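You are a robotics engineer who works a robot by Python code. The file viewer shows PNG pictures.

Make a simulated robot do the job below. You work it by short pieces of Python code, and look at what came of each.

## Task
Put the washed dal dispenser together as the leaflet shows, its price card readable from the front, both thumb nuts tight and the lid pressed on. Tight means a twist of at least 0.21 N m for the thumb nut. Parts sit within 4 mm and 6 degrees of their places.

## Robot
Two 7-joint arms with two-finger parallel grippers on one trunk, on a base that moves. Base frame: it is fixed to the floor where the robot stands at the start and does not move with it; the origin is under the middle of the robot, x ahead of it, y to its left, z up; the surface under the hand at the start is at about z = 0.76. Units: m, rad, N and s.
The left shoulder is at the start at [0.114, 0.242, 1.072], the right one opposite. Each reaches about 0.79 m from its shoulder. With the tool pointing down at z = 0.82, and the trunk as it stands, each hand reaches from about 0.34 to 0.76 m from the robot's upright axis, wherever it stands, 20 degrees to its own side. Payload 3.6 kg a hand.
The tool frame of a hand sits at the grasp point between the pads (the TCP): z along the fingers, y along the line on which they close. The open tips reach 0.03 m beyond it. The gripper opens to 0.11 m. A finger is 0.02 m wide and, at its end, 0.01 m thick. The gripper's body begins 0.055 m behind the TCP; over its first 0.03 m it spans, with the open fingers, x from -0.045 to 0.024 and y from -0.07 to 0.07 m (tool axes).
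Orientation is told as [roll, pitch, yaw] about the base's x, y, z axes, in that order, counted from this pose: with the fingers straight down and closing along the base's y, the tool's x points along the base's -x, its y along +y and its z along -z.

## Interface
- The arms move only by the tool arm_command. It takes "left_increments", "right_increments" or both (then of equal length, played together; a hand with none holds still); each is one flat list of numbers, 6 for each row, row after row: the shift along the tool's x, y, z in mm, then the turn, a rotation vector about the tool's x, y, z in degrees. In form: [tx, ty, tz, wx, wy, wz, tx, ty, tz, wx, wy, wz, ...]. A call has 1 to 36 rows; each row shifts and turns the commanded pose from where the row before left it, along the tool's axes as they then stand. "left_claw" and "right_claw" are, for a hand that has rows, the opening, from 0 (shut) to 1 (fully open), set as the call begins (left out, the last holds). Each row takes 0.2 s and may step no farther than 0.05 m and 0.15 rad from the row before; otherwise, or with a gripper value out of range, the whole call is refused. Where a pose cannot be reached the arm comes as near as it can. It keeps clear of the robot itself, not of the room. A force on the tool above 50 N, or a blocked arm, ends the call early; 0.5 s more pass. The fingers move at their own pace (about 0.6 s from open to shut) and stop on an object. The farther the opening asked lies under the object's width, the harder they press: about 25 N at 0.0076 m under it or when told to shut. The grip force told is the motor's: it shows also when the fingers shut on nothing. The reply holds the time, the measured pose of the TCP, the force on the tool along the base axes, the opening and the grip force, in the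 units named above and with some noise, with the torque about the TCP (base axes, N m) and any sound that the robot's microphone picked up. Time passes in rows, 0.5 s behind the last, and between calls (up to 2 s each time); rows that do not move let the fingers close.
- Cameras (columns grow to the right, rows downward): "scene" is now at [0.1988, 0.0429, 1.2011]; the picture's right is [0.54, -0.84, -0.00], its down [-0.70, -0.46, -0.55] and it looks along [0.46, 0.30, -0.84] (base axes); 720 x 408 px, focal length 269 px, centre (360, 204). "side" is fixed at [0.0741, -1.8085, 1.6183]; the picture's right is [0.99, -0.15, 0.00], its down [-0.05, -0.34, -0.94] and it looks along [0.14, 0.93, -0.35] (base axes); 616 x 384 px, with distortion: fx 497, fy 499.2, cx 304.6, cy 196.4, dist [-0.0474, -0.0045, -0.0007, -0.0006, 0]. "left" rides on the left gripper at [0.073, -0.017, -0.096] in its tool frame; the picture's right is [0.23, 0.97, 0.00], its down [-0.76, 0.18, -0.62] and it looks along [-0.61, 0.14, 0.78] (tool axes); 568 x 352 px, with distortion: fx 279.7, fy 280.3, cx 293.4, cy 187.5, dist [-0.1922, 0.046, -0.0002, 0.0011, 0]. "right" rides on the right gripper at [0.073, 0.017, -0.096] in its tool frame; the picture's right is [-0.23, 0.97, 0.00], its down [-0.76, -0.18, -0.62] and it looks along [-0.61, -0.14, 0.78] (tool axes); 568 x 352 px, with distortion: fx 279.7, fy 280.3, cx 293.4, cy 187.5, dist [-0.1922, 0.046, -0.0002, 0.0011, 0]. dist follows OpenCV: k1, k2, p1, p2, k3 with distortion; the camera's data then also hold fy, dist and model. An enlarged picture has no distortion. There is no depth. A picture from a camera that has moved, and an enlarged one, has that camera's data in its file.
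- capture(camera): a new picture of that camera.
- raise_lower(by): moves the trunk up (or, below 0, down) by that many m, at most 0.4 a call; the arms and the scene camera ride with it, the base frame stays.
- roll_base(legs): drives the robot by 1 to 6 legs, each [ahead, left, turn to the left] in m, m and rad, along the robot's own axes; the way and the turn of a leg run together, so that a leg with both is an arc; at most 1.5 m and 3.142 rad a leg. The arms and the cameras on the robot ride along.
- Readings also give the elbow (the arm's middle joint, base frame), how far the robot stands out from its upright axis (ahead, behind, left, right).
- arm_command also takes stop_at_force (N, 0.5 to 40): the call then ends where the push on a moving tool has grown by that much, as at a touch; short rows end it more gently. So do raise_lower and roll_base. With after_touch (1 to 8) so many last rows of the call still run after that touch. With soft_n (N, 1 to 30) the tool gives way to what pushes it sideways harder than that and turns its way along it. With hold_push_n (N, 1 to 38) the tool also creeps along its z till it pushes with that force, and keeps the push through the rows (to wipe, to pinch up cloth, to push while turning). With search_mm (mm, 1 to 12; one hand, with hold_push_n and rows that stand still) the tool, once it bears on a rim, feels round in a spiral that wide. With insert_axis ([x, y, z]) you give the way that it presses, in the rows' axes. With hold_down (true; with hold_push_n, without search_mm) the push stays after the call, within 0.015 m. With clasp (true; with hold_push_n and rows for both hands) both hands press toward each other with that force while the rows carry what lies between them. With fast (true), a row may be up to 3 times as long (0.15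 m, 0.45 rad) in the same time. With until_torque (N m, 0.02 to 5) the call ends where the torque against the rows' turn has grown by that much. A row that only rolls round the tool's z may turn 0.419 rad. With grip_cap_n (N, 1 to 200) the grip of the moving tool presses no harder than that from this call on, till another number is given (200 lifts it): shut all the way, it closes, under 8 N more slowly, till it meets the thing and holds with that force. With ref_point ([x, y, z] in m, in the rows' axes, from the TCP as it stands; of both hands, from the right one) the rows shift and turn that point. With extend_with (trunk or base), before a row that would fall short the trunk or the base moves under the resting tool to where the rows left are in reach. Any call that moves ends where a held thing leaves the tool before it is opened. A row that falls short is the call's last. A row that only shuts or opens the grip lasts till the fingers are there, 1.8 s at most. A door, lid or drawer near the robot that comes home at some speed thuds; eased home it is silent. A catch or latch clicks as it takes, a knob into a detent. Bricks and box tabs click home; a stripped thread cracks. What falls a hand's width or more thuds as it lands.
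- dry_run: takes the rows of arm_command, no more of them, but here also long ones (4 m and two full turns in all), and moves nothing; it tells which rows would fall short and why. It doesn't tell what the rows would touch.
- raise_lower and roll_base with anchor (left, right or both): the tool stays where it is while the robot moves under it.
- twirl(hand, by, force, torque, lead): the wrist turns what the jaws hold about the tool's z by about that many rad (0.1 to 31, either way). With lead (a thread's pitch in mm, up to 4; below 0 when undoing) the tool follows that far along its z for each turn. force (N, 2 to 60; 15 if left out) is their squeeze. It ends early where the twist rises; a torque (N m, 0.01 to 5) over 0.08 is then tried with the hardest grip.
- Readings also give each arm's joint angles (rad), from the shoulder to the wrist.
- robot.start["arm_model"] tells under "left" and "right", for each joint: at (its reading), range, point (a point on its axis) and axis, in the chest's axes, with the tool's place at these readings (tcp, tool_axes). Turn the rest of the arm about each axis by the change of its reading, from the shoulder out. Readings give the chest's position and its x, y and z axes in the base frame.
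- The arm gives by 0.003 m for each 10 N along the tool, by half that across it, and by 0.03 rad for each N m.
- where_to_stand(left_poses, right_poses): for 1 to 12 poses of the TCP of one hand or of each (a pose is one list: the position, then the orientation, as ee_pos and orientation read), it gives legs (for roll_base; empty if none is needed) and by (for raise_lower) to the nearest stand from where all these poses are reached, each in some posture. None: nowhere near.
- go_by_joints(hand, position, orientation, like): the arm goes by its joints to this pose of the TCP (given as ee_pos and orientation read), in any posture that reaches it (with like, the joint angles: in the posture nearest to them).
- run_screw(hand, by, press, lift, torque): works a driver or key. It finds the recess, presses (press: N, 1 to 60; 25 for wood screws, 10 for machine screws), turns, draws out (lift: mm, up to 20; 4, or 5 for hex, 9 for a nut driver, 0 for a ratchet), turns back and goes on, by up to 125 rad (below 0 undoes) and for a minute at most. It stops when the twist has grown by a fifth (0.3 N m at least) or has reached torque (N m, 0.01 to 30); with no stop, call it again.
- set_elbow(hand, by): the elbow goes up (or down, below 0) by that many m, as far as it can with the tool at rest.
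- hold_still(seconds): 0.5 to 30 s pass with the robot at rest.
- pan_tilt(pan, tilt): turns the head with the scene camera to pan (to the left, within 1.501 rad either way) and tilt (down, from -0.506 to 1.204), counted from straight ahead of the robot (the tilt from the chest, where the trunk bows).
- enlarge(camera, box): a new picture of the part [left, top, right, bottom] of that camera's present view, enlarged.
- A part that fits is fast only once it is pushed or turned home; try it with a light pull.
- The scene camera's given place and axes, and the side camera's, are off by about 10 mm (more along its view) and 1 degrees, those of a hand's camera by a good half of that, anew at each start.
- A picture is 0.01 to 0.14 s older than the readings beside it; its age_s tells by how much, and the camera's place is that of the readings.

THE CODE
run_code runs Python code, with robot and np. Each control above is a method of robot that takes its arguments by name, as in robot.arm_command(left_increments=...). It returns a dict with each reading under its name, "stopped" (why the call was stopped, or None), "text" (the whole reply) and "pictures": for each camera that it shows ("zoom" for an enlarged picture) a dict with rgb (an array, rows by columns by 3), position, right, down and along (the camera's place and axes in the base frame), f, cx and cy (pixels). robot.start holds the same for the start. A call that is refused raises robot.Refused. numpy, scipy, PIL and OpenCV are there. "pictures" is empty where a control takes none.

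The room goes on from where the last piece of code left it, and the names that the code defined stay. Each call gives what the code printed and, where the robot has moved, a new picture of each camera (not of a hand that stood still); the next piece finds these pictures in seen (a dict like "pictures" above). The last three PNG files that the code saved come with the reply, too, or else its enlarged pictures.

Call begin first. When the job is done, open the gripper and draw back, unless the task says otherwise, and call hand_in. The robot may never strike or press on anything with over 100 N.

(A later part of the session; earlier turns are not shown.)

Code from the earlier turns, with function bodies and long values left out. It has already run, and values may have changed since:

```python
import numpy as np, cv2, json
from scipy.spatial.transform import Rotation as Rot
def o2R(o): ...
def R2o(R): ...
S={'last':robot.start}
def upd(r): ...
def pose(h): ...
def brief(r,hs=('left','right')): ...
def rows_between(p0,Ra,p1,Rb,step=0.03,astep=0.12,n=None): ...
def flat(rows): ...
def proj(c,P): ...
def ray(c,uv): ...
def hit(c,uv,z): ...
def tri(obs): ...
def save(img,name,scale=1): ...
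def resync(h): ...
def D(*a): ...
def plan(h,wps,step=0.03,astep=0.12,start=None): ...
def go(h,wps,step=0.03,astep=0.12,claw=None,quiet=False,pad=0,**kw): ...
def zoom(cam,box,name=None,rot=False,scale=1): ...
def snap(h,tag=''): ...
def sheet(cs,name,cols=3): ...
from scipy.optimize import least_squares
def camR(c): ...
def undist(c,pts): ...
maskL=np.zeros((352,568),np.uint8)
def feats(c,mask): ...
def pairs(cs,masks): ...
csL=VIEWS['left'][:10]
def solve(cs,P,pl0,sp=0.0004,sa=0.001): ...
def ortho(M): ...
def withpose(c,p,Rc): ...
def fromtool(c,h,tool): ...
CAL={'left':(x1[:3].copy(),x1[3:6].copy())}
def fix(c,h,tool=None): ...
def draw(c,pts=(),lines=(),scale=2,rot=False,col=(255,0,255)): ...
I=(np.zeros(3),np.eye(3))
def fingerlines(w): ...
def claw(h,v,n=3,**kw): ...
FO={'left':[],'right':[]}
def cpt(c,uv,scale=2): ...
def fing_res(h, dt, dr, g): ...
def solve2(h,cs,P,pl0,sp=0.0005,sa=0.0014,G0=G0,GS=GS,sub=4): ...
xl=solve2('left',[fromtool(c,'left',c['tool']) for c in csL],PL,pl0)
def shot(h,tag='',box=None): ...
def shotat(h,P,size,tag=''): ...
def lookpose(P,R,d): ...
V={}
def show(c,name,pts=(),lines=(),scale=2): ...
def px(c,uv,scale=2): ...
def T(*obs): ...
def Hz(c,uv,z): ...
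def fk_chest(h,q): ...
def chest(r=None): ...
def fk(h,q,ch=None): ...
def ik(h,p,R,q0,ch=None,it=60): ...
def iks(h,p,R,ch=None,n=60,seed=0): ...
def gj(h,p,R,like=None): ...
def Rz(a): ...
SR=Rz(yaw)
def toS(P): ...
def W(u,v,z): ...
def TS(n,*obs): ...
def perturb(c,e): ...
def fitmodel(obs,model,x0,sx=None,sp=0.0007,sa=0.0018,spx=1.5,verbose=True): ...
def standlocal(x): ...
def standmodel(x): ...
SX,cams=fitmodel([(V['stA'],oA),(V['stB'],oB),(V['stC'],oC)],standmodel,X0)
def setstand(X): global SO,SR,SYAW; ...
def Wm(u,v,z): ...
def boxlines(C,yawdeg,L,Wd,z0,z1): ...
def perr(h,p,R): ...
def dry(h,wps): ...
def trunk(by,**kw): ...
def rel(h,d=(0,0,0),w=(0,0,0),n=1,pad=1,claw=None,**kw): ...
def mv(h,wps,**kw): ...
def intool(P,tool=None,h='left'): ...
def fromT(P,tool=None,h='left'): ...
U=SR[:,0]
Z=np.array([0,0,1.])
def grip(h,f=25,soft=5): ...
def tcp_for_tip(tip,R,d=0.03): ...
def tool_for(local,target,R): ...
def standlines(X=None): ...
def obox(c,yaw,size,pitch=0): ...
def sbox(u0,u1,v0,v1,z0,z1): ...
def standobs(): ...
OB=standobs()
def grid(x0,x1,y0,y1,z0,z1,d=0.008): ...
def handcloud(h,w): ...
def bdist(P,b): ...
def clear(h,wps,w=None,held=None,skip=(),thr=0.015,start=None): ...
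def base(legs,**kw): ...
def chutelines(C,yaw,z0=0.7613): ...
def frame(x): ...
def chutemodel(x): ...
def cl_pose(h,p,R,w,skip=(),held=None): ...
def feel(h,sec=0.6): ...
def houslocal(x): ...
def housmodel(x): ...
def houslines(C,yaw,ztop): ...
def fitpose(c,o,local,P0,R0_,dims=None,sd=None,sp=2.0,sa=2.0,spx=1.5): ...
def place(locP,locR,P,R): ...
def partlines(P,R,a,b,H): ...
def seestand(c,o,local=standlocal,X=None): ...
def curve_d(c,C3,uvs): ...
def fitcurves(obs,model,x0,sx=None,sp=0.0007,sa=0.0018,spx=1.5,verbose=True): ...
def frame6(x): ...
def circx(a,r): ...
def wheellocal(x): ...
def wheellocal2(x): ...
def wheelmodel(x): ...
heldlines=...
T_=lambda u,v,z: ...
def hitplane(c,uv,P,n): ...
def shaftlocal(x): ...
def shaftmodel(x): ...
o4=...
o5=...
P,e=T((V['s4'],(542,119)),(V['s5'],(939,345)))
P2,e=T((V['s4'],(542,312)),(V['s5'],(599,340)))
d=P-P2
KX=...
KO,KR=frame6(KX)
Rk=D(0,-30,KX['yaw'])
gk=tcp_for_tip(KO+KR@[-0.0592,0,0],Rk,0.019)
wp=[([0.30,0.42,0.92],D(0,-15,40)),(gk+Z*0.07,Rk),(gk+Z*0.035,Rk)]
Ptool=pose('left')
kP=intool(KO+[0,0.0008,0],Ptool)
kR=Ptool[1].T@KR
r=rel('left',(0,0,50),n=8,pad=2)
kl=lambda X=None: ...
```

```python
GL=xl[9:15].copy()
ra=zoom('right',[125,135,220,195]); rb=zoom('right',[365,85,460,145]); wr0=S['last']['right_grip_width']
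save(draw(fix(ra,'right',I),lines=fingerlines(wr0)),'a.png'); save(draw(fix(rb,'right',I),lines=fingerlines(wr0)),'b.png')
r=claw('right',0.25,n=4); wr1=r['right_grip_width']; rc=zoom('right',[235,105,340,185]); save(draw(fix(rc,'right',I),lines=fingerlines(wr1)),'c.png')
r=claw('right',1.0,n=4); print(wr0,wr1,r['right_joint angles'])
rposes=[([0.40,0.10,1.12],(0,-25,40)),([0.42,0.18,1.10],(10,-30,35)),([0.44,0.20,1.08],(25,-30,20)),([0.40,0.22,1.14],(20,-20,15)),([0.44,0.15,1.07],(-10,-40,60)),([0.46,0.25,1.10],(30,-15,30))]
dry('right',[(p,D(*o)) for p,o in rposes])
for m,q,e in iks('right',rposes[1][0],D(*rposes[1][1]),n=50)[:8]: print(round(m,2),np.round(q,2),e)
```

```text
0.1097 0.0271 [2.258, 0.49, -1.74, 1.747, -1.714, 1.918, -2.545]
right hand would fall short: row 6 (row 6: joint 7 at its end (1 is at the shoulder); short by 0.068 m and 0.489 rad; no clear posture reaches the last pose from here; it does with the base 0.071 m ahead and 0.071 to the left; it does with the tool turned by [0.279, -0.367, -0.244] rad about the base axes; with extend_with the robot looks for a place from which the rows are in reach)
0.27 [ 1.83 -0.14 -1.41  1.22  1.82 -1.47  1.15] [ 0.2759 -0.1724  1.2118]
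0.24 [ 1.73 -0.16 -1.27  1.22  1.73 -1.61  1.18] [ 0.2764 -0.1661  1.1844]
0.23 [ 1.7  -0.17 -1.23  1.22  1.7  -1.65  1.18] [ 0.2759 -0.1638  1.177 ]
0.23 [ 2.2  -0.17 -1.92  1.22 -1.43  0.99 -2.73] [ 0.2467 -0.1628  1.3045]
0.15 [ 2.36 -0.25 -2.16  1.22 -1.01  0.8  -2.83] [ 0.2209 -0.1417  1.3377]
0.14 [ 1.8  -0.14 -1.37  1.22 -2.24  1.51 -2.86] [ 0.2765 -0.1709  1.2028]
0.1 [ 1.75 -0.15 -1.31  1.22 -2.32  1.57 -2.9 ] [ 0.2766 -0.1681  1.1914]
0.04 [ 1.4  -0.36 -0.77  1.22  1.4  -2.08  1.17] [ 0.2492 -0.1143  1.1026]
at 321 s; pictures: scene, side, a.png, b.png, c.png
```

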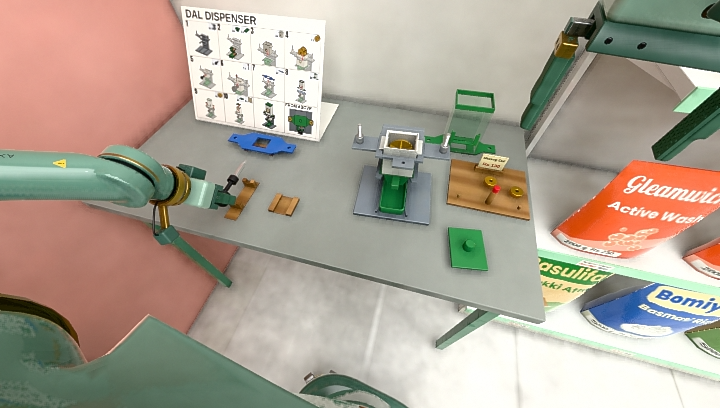

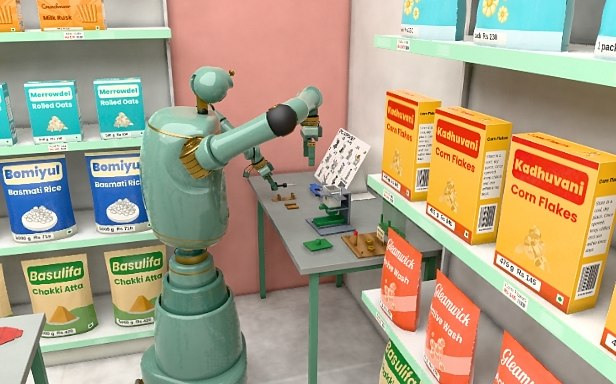

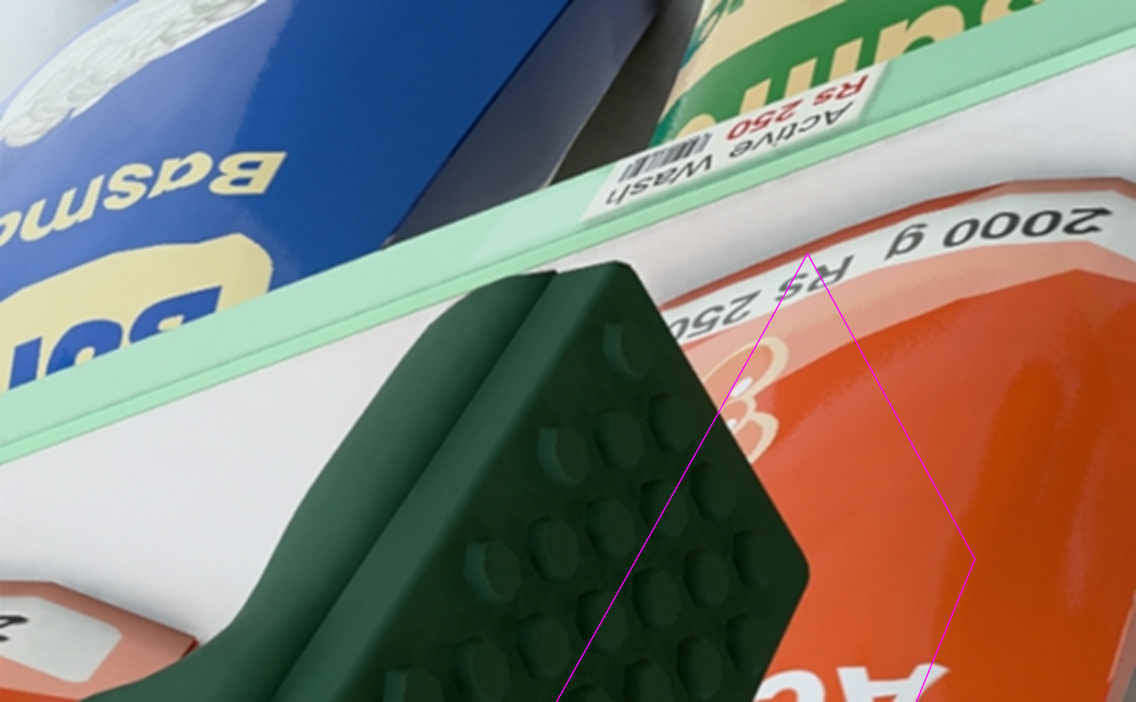

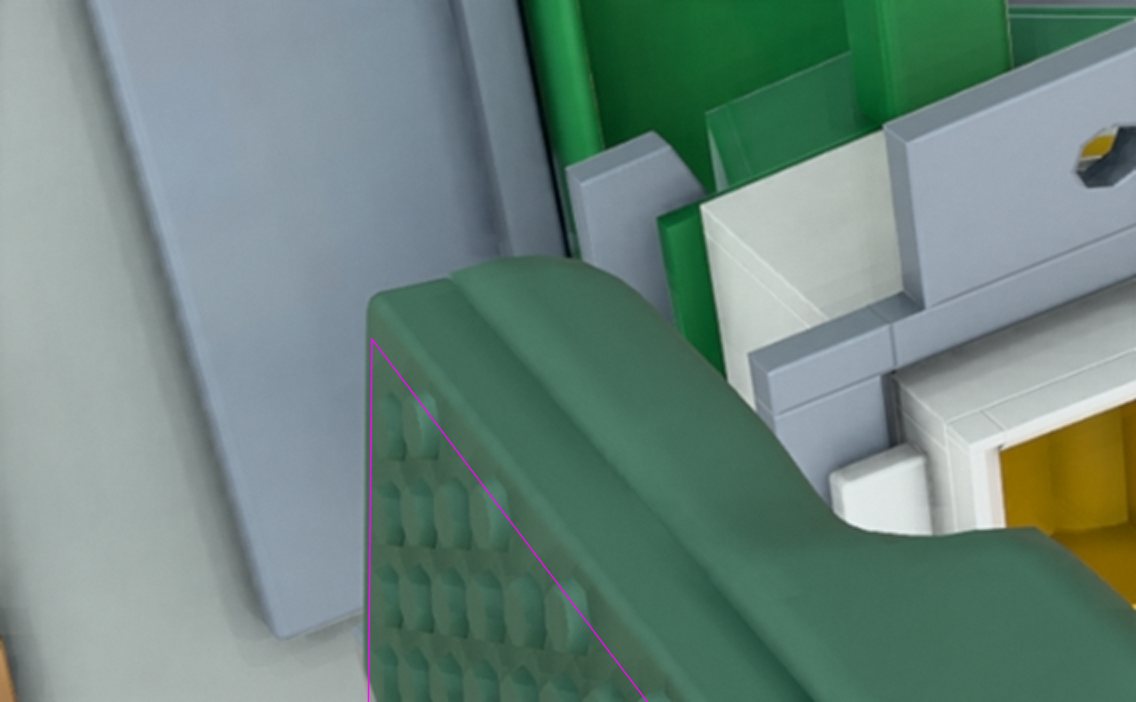

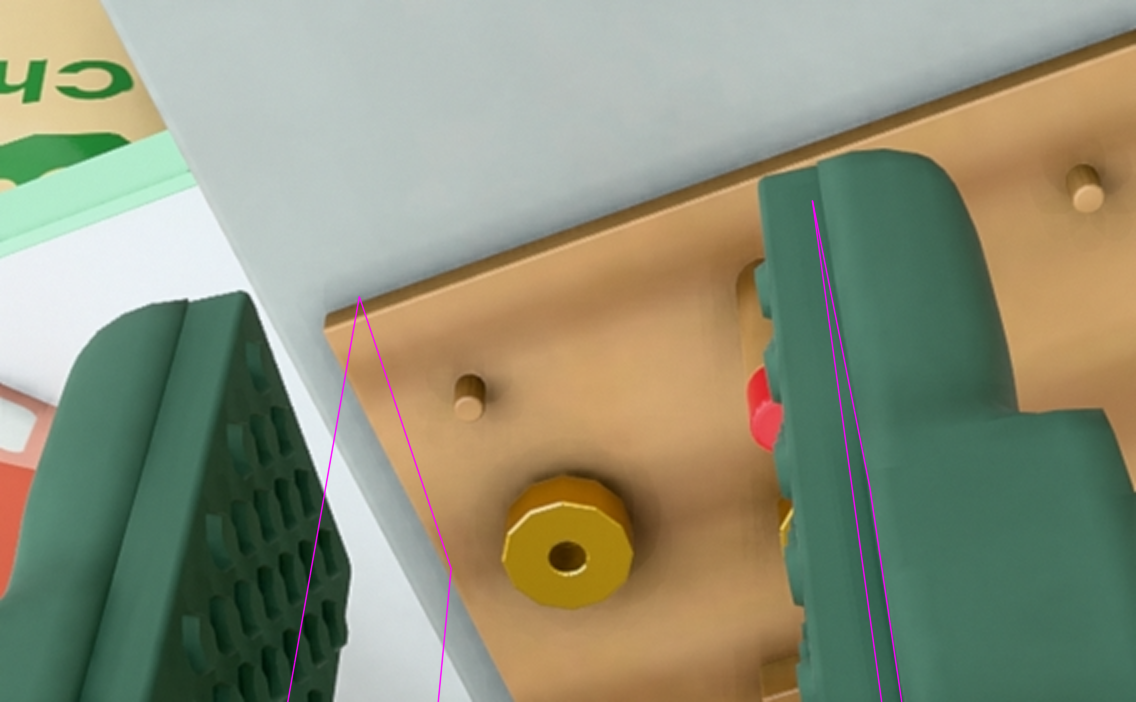

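```python
FO['right']=[(ra,cpt(ra,(627,259)),'near',-1,wr0),(ra,cpt(ra,(812,572)),'far',-1,wr0),(ra,cpt(ra,(555,271)),'seam',-1,wr0),(rb,cpt(rb,(368,296)),'near',1,wr0),(rb,cpt(rb,(448,277)),'seam',1,wr0),
 (rc,cpt(rc,(248,290)),'near',-1,wr1),(rc,cpt(rc,(351,568)),'far',-1,wr1),(rc,cpt(rc,(187,300)),'seam',-1,wr1),(rc,cpt(rc,(758,179)),'near',1,wr1),(rc,cpt(rc,(817,165)),'seam',1,wr1)]
rp=rposes[:5]+[([0.42,0.12,1.10],(-5,-45,45))]
clear('right',[(p,D(*o)) for p,o in rp],thr=0.04)
csR=[]
for p,o in rp:
    r=mv('right',[(p,D(*o))],pad=4,fine=0,quiet=True)
    if r['bad']: break
    c=dict(robot.capture(camera='right')['pictures']['right']); c['tool']=pose('right'); csR.append(c)
sheet(csR,'a.png')
```

```text
close: {}
at 333 s; pictures: scene, right, side, a.png
```

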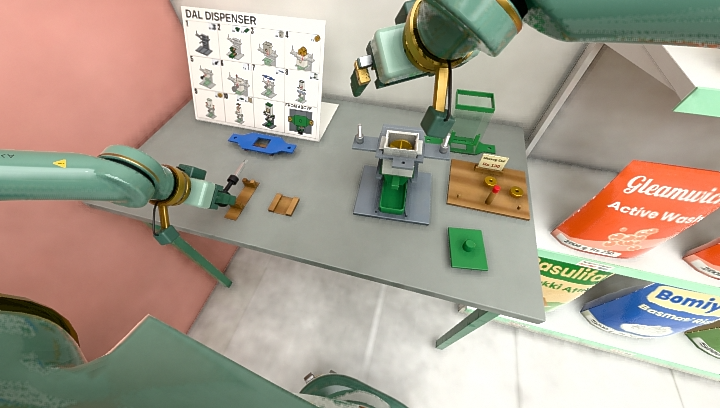

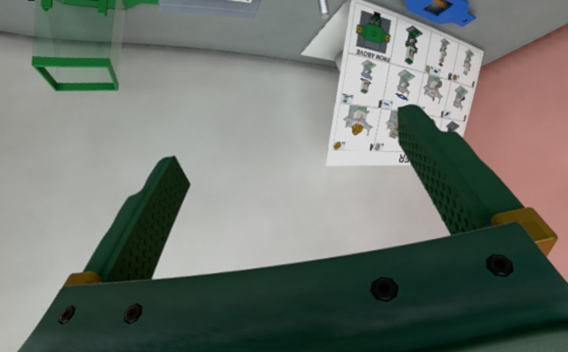

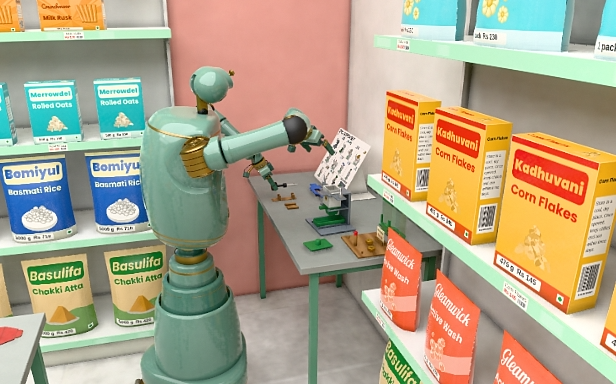

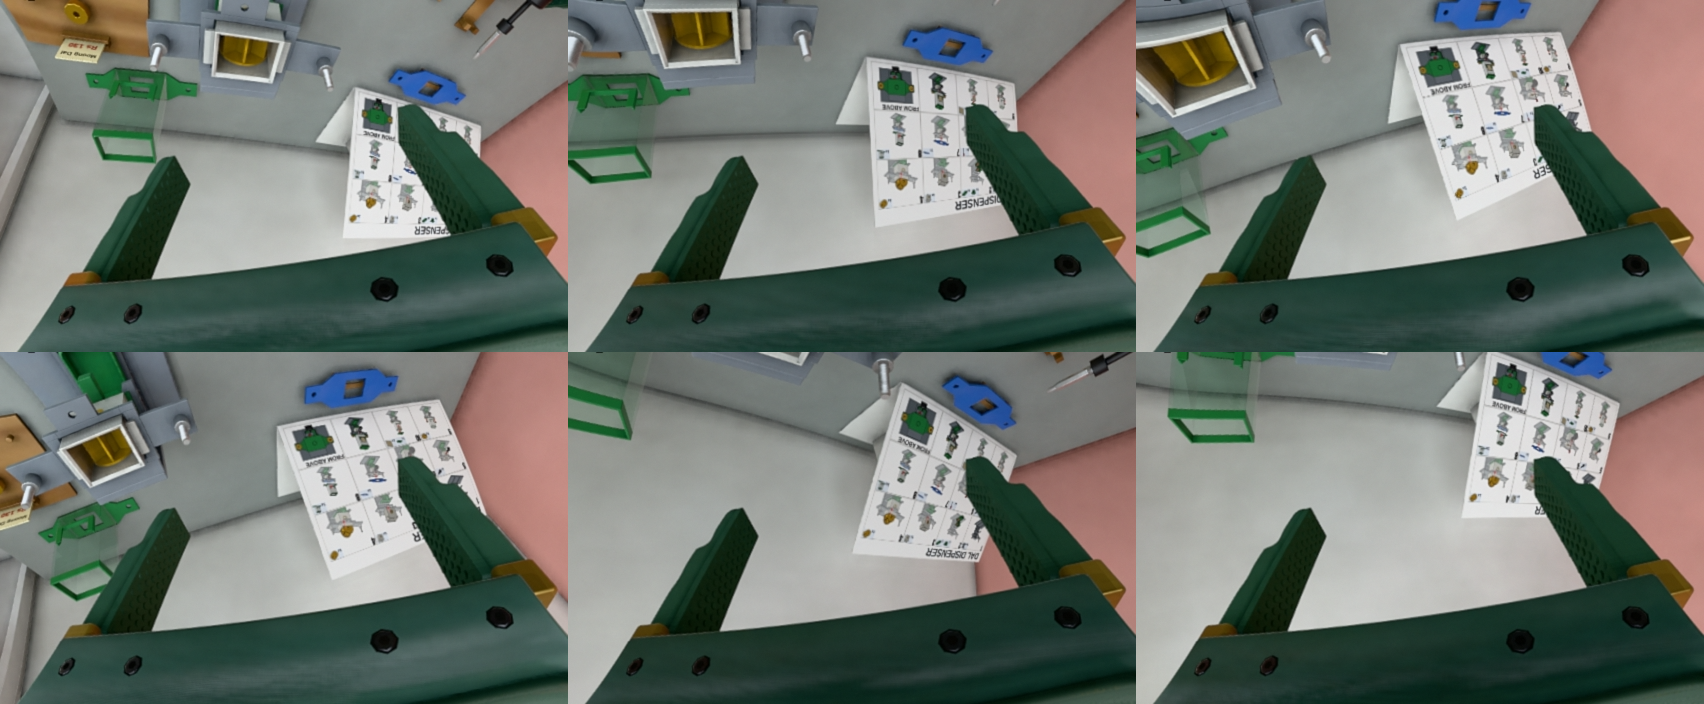

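```python
maskR=np.zeros((352,568),np.uint8)
cv2.fillPoly(maskR,[np.array([(200,0),(568,0),(568,200),(490,195),(455,130),(415,98),(392,100),(392,145),(445,232),(200,262)])],255)
eL=xl[15:].reshape(10,6)
Lc=[]
for c,e in zip(csL,eL):
    d=fix(c,'left'); Lc.append(withpose(d,d['position']+e[:3]*0.0005,Rot.from_rotvec(e[3:]*0.0014).as_matrix()@camR(d)))
useL=[Lc[i] for i in (0,2,3,4,8)]
allc=useL+[fromtool(c,'right',c['tool']) for c in csR]
PR=[p for p in pairs(allc,[maskL]*5+[maskR]*6) if p[1]>=5]
print([(p[0],p[1],len(p[2])) for p in PR])
def solve3(sp=0.0006,sa=0.0018):
    n=6; Rs=[camR(c) for c in allc]; pl=xl[6:9]
    def res(x):
        dt,dr=x[:3],x[3:6]; e=x[6:].reshape(n,6)
        C=[c['position'] for c in useL]+[allc[5+i]['position']+Rs[5+i]@dt+e[i,:3]*sp for i in range(n)]
        Q=Rs[:5]+[Rot.from_rotvec(e[i,3:]*sa).as_matrix()@Rs[5+i]@Rot.from_rotvec(dr).as_matrix() for i in range(n)]
        out=[]
        for i,j,A,B in PR:
            if i>=5: continue
            d=np.c_[A,np.ones(len(A))]@Q[i].T
            X=C[i]+d*((1-pl@C[i])/(d@pl))[:,None]
            Y=(X-C[j])@Q[j]; out.append(((Y[:,:2]/Y[:,2:]-B)*280/1.0).ravel())
        return np.concatenate(out+[e.ravel(),dt/0.008,dr/0.012,fing_res('right',dt,dr,GL)])
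    s=least_squares(res,np.zeros(6+6*n),x_scale='jac',loss='soft_l1',f_scale=2); x=s.x; sd=np.sqrt(np.diag(np.linalg.inv(s.jac.T@s.jac)))
    print(x[:3]*1000,sd[:3]*1000,np.degrees(x[3:6]),np.degrees(sd[3:6])); print(np.round(fing_res('right',x[:3],x[3:6],GL),1)); print(np.round(x[6:].reshape(n,6),1)); return x
xr=solve3(); CAL['right']=(xr[:3].copy(),xr[3:6].copy())
show(fix(csR[0],'right'),'a.png',lines=standlines()[:5]+houslines(Wm(0,0,0),SYAW,0.932)[1:2],pts=[standmodel(SX)['studL'],standmodel(SX)['studR']])
```

```text
[(0, 5, 19), (0, 6, 35), (0, 7, 53), (0, 8, 47), (0, 9, 28), (0, 10, 19), (1, 5, 29), (1, 6, 53), (1, 7, 69), (1, 8, 67), (1, 9, 28), (1, 10, 40), (2, 6, 33), (2, 7, 44), (2, 8, 23), (2, 9, 18), (2, 10, 21), (3, 5, 16), (3, 6, 23), (3, 7, 36), (3, 8, 37), (4, 5, 23), (4, 6, 25), (4, 7, 35), (4, 8, 41), (5, 6, 142), (5, 7, 134), (5, 8, 102), (5, 9, 129), (5, 10, 102), (6, 7, 214), (6, 8, 179), (6, 9, 214), (6, 10, 175), (7, 8, 236), (7, 9, 193), (7, 10, 230), (8, 9, 145), (8, 10, 168), (9, 10, 182)]
[ 2.4307 -0.652   8.6664] [0.2503 0.2011 0.1706] [-0.0961  0.7306  0.4353] [0.0813 0.0936 0.0578]
[-1.1  0.4  0.7  2.7 -1.3  0.6 -0.4 -0.6 -0.5 -1.2  1.1 -0.5  2.   2.4  1.8 -0.5  0.1 -0.5 -0.8 -0.9]
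[[   0.5    0.2   -0.4   -0.6    0.5   -1.5]
 [ 205.7 -108.9   -0.7   51.6   93.4  102.9]
 [  -0.3    1.3   -0.7   -1.7    0.4   -1.7]
 [   0.8    0.5   -0.3   -2.6   -0.6   -2.3]
 [  -0.2 -526.7    0.2   61.8  230.2   42.9]
 [   0.3    0.4   -0.2    0.1   -0.3   -3.3]]
at 333 s; pictures: a.png
```

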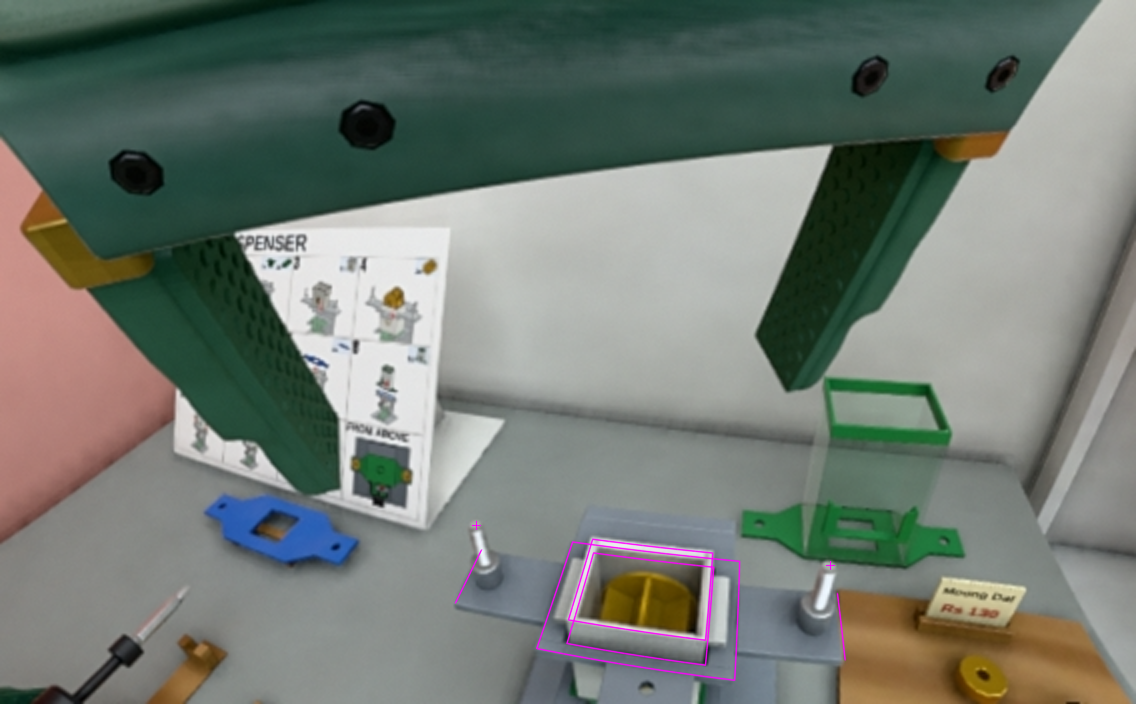

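```python
PRall=PR; PR=[]
for i,j,A,B in PRall:
    if i>=5: continue
    cj=fix(csR[j-5],'right'); ci=useL[i]; pl=xl[6:9]
    d=np.c_[A,np.ones(len(A))]@camR(ci).T; X=ci['position']+d*((1-pl@ci['position'])/(d@pl))[:,None]
    Y=(X-cj['position'])@camR(cj); e=np.linalg.norm(Y[:,:2]/Y[:,2:]-B,axis=1)*280
    print(i,j,round(float(np.median(e)),1),end=' | ')
    if (e<4).sum()>8: PR.append((i,j,A[e<4],B[e<4]))
print(); xr=solve3(); CAL['right']=(xr[:3].copy(),xr[3:6].copy())
```

```text
0 5 1.1 | 0 6 1.4 | 0 7 1.1 | 0 8 1.9 | 0 9 17.7 | 0 10 2.0 | 1 5 1.1 | 1 6 1.4 | 1 7 1.1 | 1 8 2.0 | 1 9 66.8 | 1 10 2.1 | 2 6 184.7 | 2 7 1.2 | 2 8 1.9 | 2 9 147.6 | 2 10 2.3 | 3 5 1.2 | 3 6 1.3 | 3 7 1.2 | 3 8 2.2 | 4 5 0.9 | 4 6 1.3 | 4 7 1.1 | 4 8 1.9 | 
[ 3.5916 -0.8644  8.7302] [0.1736 0.1784 0.1619] [-0.1682  0.3091  0.2919] [0.0711 0.0623 0.0475]
[-0.8 -0.   1.2  2.  -0.9  0.1 -0.3 -0.4 -0.3 -0.9  0.3 -0.5  1.5  2.4  1.  -0.5 -0.8 -0.2 -1.7 -0.6]
[[-0.4  0.9 -0.1  0.7  1.2  0.5]
 [ 0.1  1.  -0.2  0.6  0.8 -0. ]
 [-1.   1.1  0.   0.3  0.6  0.3]
 [ 0.3  0.3  0.4  0.  -0.3 -0.5]
 [ 0.   0.  -0.  -0.  -0.  -0. ]
 [-0.3  0.4  0.1  0.8  0.2 -0.2]]
at 333 s; pictures: none, as the robot has not moved
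```

```python
for yw_,t in ((85,35),(70,38),(55,40)):
    pr=lookpose(Wm(-55,0,889),D(0,-t,yw_),0.2); print(yw_,pr[0],toS(pr[0])*1000)
    clear('right',[pr],thr=0.05); dry('right',[pr])
    for m,q,e in iks('right',*pr,n=30)[:4]: print('  ',round(m,2),np.round(q,2),e)
print(S['last']['right_joint angles'])
```

```text
85 [ 0.4185 -0.0088  1.0528] [ -89.2783 -109.4742 1052.8304]
close: {}
right hand would fall short: row 1 (row 1: joint 7 at its end (1 is at the shoulder); short by 0.069 m and 0.384 rad; another posture of the arm reaches the last pose; with extend_with the robot looks for a place from which the rows are in reach)
   0.73 [ 1.66  0.48 -1.38  1.63  2.13 -1.37  0.01] [ 0.2618 -0.3626  1.1632]
   0.37 [ 2.24  0.36 -2.2   1.63 -0.83  0.77  2.18] [ 0.2419 -0.3316  1.3086]
   0.33 [ 2.27  0.35 -2.23  1.63 -0.76  0.75  2.14] [ 0.2401 -0.3271  1.3151]
   0.27 [ 2.31  0.31 -2.3   1.63 -0.64  0.72  2.07] [ 0.2368 -0.3184  1.3259]
70 [ 0.3864 -0.0103  1.0466] [-120.9527 -103.9798 1046.6022]
close: {}
right hand would fall short: row 1 (row 1: joint 7 at its end (1 is at the shoulder); short by 0.022 m and 0.087 rad; another posture of the arm reaches the last pose; with extend_with the robot looks for a place from which the rows are in reach)
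   0.6 [ 1.56  0.56 -1.3   1.91  1.8  -1.33  0.48] [ 0.2485 -0.3861  1.1368]
   0.06 [ 0.87 -0.13 -0.3   1.91  1.93 -2.8   0.86] [ 0.1957 -0.1945  0.9605]
   0.04 [ 0.87 -0.14 -0.3   1.91  1.94 -2.82  0.87] [ 0.1948 -0.1918  0.9603]
   0.01 [ 2.54  0.19 -2.55  1.91  0.02  0.25  2.01] [ 0.2021 -0.2866  1.3842]
55 [0.3548 0.0001 1.0422] [-149.61    -87.0402 1042.2089]
close: {}
every row is in reach
   0.39 [ 2.31  0.42 -2.17  2.13  1.37 -0.58  1.15] [ 0.2268 -0.348   1.3254]
   0.39 [ 1.19  0.4  -0.95  2.13  1.56 -1.83  1.02] [ 0.2362 -0.3438  1.0394]
   0.39 [ 1.57  0.56 -1.36  2.13  1.52 -1.38  1.03] [ 0.2502 -0.3832  1.1389]
   0.39 [ 1.    0.23 -0.72  2.13  1.58 -2.14  1.02] [ 0.2167 -0.2964  0.9863]
[2.016, 0.108, -1.698, 1.676, -2.318, 1.169, -2.428]
at 333 s; pictures: scene, side
```

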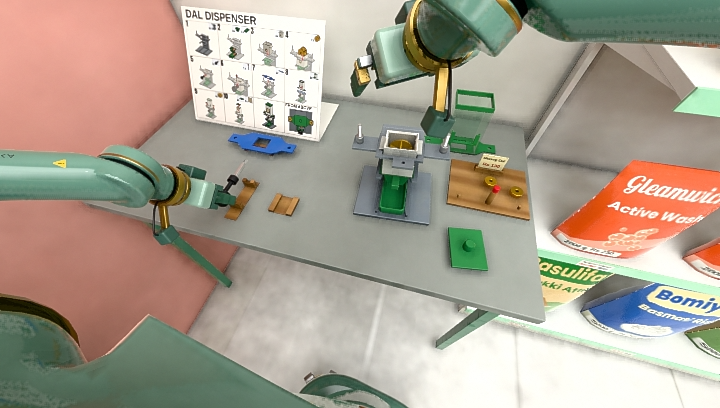

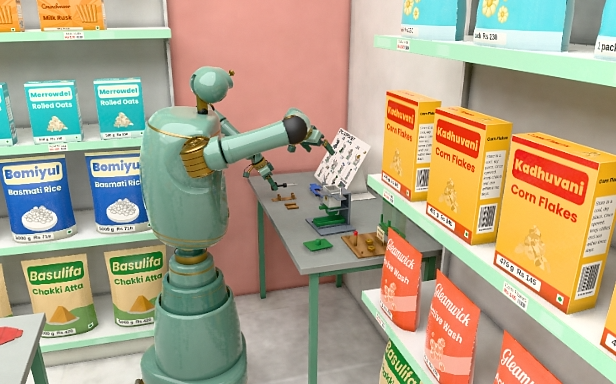

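```python
r=mv('right',[([0.36,0.05,1.14],D(0,-35,50))],fine=0,quiet=True)
r=gj('right',[0.36,0.05,1.14],D(0,-35,60),[1.75,0.35,-1.38,1.8,1.9,-1.3,0.7])
pr=lookpose(Wm(-55,0,889),D(0,-38,88),0.21)
if dry('right',[pr]):
    r=mv('right',[pr],fine=0,pad=2); print(r['right_elbow'])
```

```text
right pos [0.3597 0.0507 1.1402] ori [  0.2 -35.1  59.8] F [0.5, -0.9, 0.1] T [0.03, 0.03, -0.02] w 0.1099 g 0.0
   stops so far: 1 t= 338.9
[1.943, 0.363, -1.422, 1.862, 1.939, -1.4, 0.92]
every row is in reach
right pos [ 0.4227 -0.0253  1.0558] ori [  0.  -38.   88.1] F [-0.4, -1.4, 0.8] T [-0.02, -0.04, -0.02] w 0.1099 g 0.1
   right joints allow a turn about the tool's z of: [3.665, -3.142] | stops so far: 1 t= 340.5
   err [-1.3 -1.5  1.3] [-0.01  0.    0.06] q [1.58, 0.515, -1.267, 1.606, 2.171, -1.44, -0.093]
[0.2535, -0.3721, 1.1421]
at 340 s; pictures: scene, right, side
```

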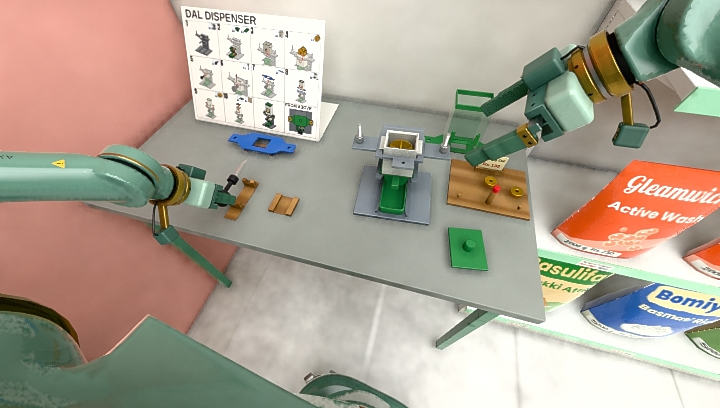

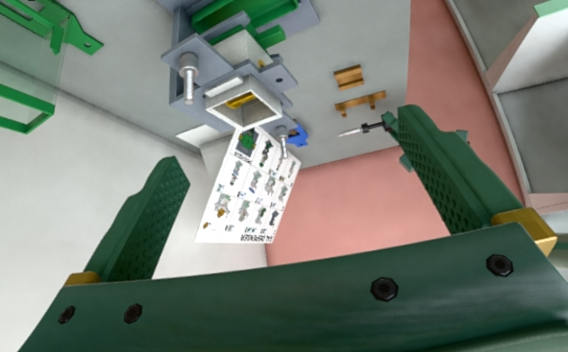

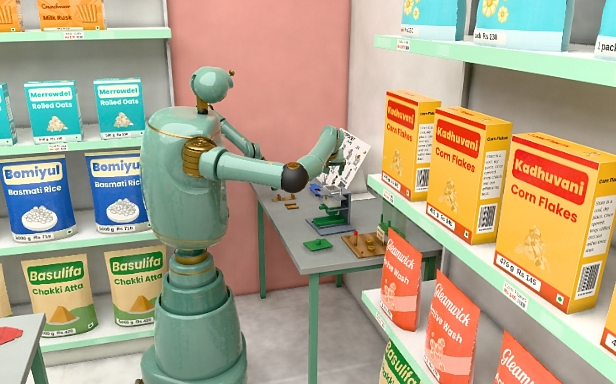

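```python
c=V['s7']; tl=c['tool']
def shaftlocal(x):
    return dict(cF=circx(0,x['Rc']),cB=circx(-x['lc'],x['Rc']),kF=circx(-x['k0'],x['Rk']),kB=circx(-x['k1'],x['Rk']),kE=circx(-x['k2'],x['Re']),tip=np.array([x['lt'],0,0]),
      hl=np.array([[5,2.75,4.75],[35,2.75,4.75]]),hr=np.array([[5,-2.75,4.75],[35,-2.75,4.75]]),hrr=np.array([[5,-5.5,0],[35,-5.5,0]]),tipc=circx(x['lt']-0.3,2.0))
KX.update(k2=72.5,Re=17.3,Rc=10.8)
P0=fromT(kP*[1,0,1],tl)*1000; e0=Rot.from_matrix(tl[1]@kR).as_euler('ZYX',degrees=True)
x0=dict(KX); x0.update(x=P0[0],y=P0[1],z=P0[2],yaw=e0[0],pitch=e0[1],roll=0)
o=dict(kB=[(384,340),(450,217),(555,186),(690,232),(773,385),(700,507),(585,539),(440,478)],kE=[(560,228),(401,355),(740,400),(660,265)],kF=[(500,150),(600,120),(700,150),(765,230)],cF=[(660,77),(715,100),(615,96)],cB=[(655,104),(700,125)])
sx=dict(x=2,y=2,z=1.5,yaw=1,pitch=1.5,roll=0.01,Rc=0.3,lc=0.2,k0=0.3,k1=0.3,Rk=0.15,lt=0.01,k2=0.5,Re=0.5)
K2=fitcurves([(c,o)],shaftmodel,x0,sx,sp=1e-6,sa=1e-6)
O,R=frame6(K2); kP=intool(O,tl); kR=tl[1].T@R; print(kP*1000,kR)
KX.update({k:K2[k] for k in ('Rc','Rk','Re','k2')})
held=np.vstack([grid(-.073,-.046,-.02,.02,-.02,.02,.005),grid(-.046,.06,-.006,.006,-.006,.006,.004),grid(-.014,0,-.011,.011,-.011,.011,.004)])@kR.T+kP
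OB['shaft']=obox([0.32,0.463,0.777],7.5,[0.125,0.035,0.032])
T_=lambda u,v,z:place(kP,kR,Wm(u,v,z),SR)
pr=(Wm(-85,-150,985),D(0,-38,88))
clear('right',[pr],thr=0.03)
if dry('right',[pr]): r=mv('right',[pr],fine=0,pad=2)
wp=[([0.28,0.44,0.92],None),T_(-125,130,900),T_(-105,0,889.3)]
clear('left',wp,held=held); dry('left',wp+[T_(-26,0,889.3)])
```

```text
{'x': (327.44, 0.7), 'y': (463.94, 0.27), 'z': (830.34, 0.4), 'yaw': (8.43, 0.19), 'pitch': (-0.1, 0.29), 'roll': (0.0, 0.01), 'Rc': (10.88, 0.22), 'lc': (13.54, 0.19), 'k0': (48.91, 0.26), 'k1': (69.48, 0.25), 'Rk': (19.86, 0.13), 'lt': (59.95, 0.01), 'k2': (72.44, 0.33), 'Re': (16.86, 0.15)}
 view err mm [ 0. -0.  0.] rms 1.6 {}
[-51.5113   0.8625  48.8391] [[-0.8692  0.0106 -0.4944]
 [ 0.0142  0.9999 -0.0035]
 [ 0.4943 -0.0101 -0.8692]]
close: {}
every row is in reach
right pos [ 0.4346 -0.0467  0.9841] ori [  0.  -37.9  88.1] F [0.8, -0.1, 0.3] T [-0.02, 0.02, 0.01] w 0.1099 g 0.2
   right joints allow a turn about the tool's z of: [3.84, -2.967] | stops so far: 1 t= 341.6
   err [ 3.2  0.8 -0.9] [-0.07  0.    0.06] q [1.428, 0.55, -1.265, 1.567, 2.077, -1.37, -0.244]
close: {'held-lug': (14, 2, 0.86)}
left hand would fall short: row 2, 3 (row 2: joint 4 at its end (1 is at the shoulder); short by 0.129 m and 0.052 rad; another posture of the arm reaches the last pose; with extend_with the robot looks for a place from which the rows are in reach)
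at 342 s; pictures: scene, right, side
```

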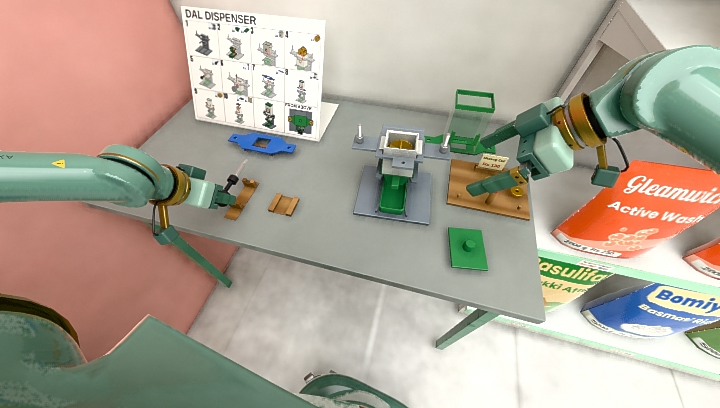

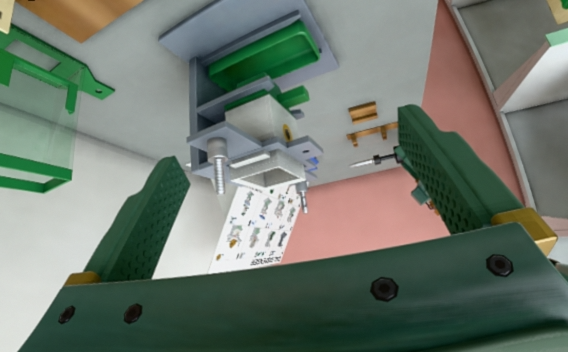

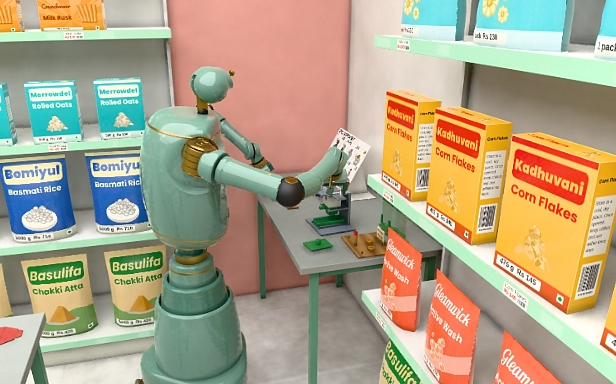

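```python
wp=[([0.28,0.44,0.93],D(0,-15,10)),(Wm(-165,130,945),D(0,-8,SYAW)),(Wm(-185,0,925),D(0,-18,SYAW)),T_(-108,0,889.3)]
clear('left',wp,held=held)
if dry('left',wp+[T_(-26,0,889.3)]):
    r=mv('left',wp,step=0.02,pad=2)
    print(toS(fromT(kP))*1000)
    kl=lambda:{k:v for k,v in shaftlocal(KX).items() if v.ndim>1}
    ring=[circx(-26.8,6.5)@SR.T/1000+Wm(0,1,889.3),circx(-26.8,11.3)@SR.T/1000+Wm(0,1,889.3)]
    V['i1']=shotat('left',Wm(-45,0,889),0.08); show(V['i1'],'a.png',lines=ring+heldlines(kl(),kP,kR))
    V['i1r']=shotat('right',Wm(-70,0,889),0.14); show(V['i1r'],'b.png',lines=ring+heldlines(kl(),kP,kR)); show(V['i1r'],'c.png')
```

```text
close: {}
every row is in reach
left pos [0.3098 0.0804 0.9068] ori [ -0.1 -29.6  11.8] F [-0.2, -0.8, -0.3] T [-0.02, 0.01, 0.02] w 0.0388 g 23.0
   left joints allow a turn about the tool's z of: [5.76, -0.175] | stops so far: 1 t= 347.8
   err [0.4 0.9 0.5] [0.09 0.09 0.17] q [1.518, 0.433, -1.754, 2.222, 1.511, -2.105, 2.738]
[-107.3952    1.0736  889.7343]
at 348 s; pictures: scene, left, side, a.png, b.png, c.png
```

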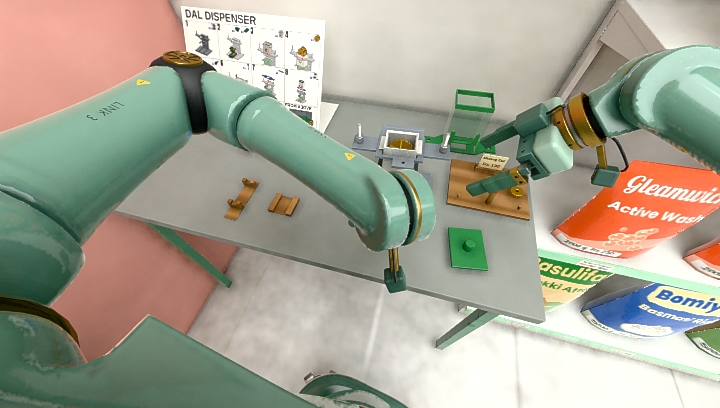

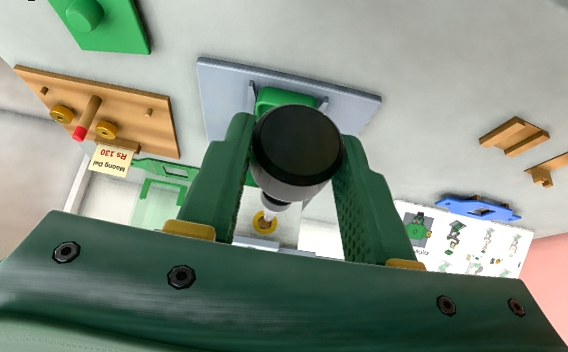

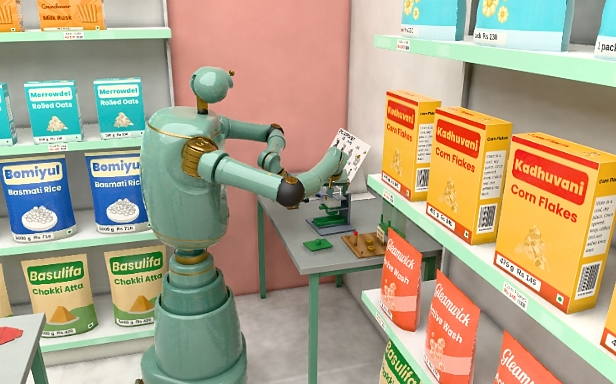

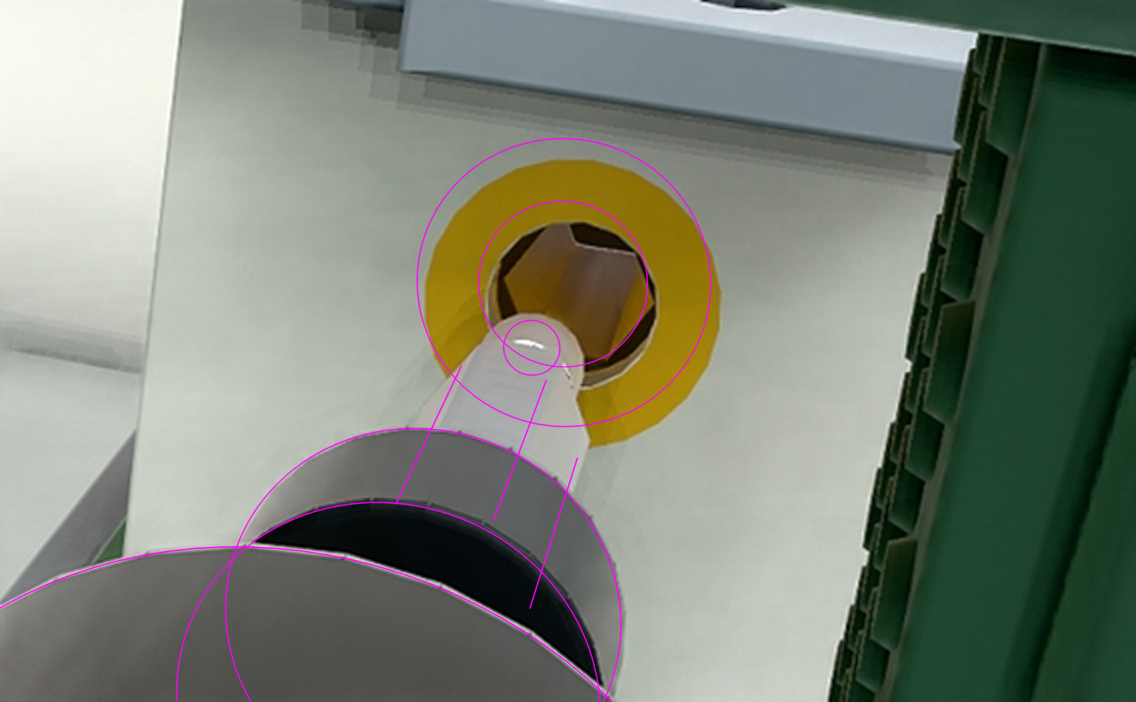

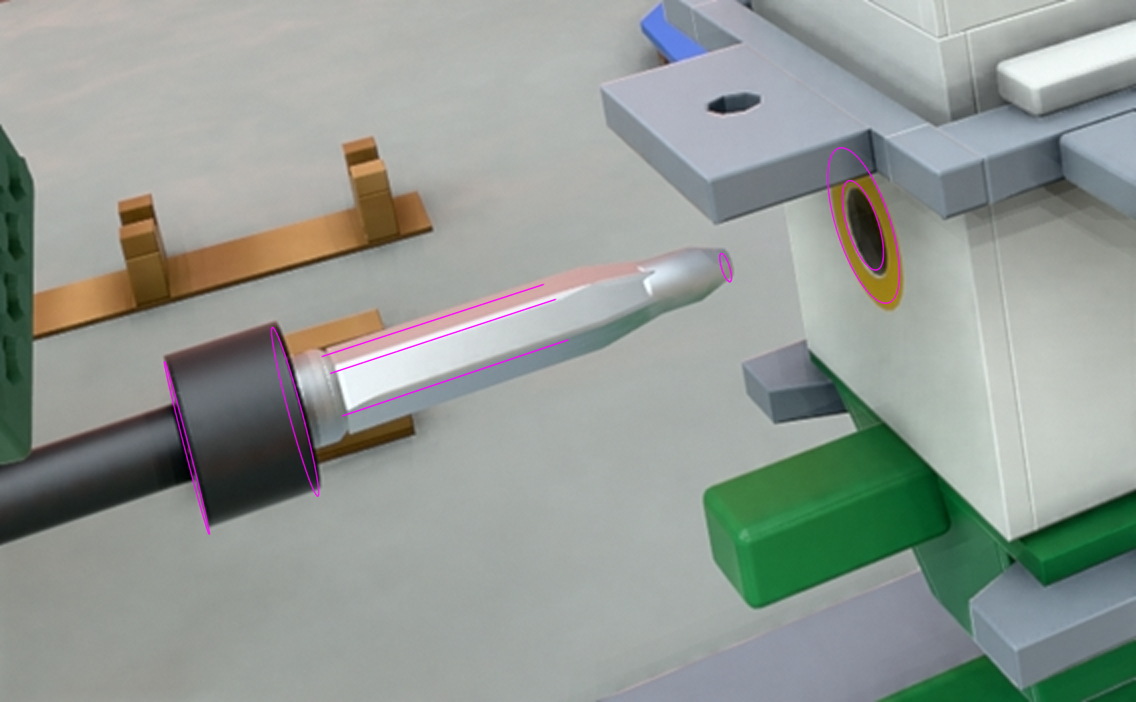

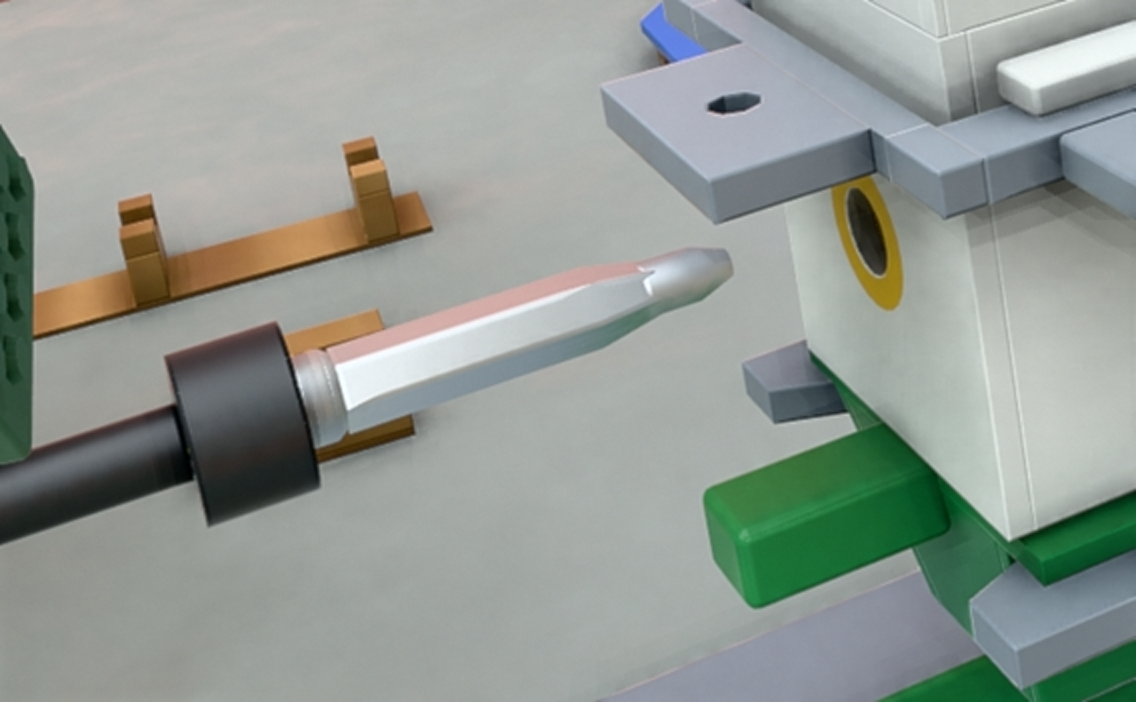

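```python
hl_=toS(hitplane(V['i1'],(573,304),Wm(-26.8,0,0),U))*1000; tp=toS(fromT(kP+kR@[0.06,0,0],V['i1']['tool']))*1000
print('hole',hl_,'tip',tp, np.degrees(Rot.from_matrix(SR.T@V['i1']['tool'][1]@kR).as_rotvec()))
e=hl_-tp
r=rel('left',SR@[14,e[1],e[2]],n=3,pad=2)
V['i2']=shotat('left',Wm(-35,0,889),0.06); show(V['i2'],'a.png',lines=heldlines(kl(),kP,kR)[-1:])
V['i2r']=shotat('right',Wm(-45,0,889),0.09); show(V['i2r'],'b.png')
print('tip',toS(fromT(kP+kR@[0.06,0,0]))*1000)
```

```text
hole [-26.8     -0.0576 887.9014] tip [-47.3955   1.2548 889.6648] [0.1017 0.0666 0.173 ]
tip [-35.1577   0.103  889.3648]
at 349 s; pictures: scene, left, side, a.png, b.png
```

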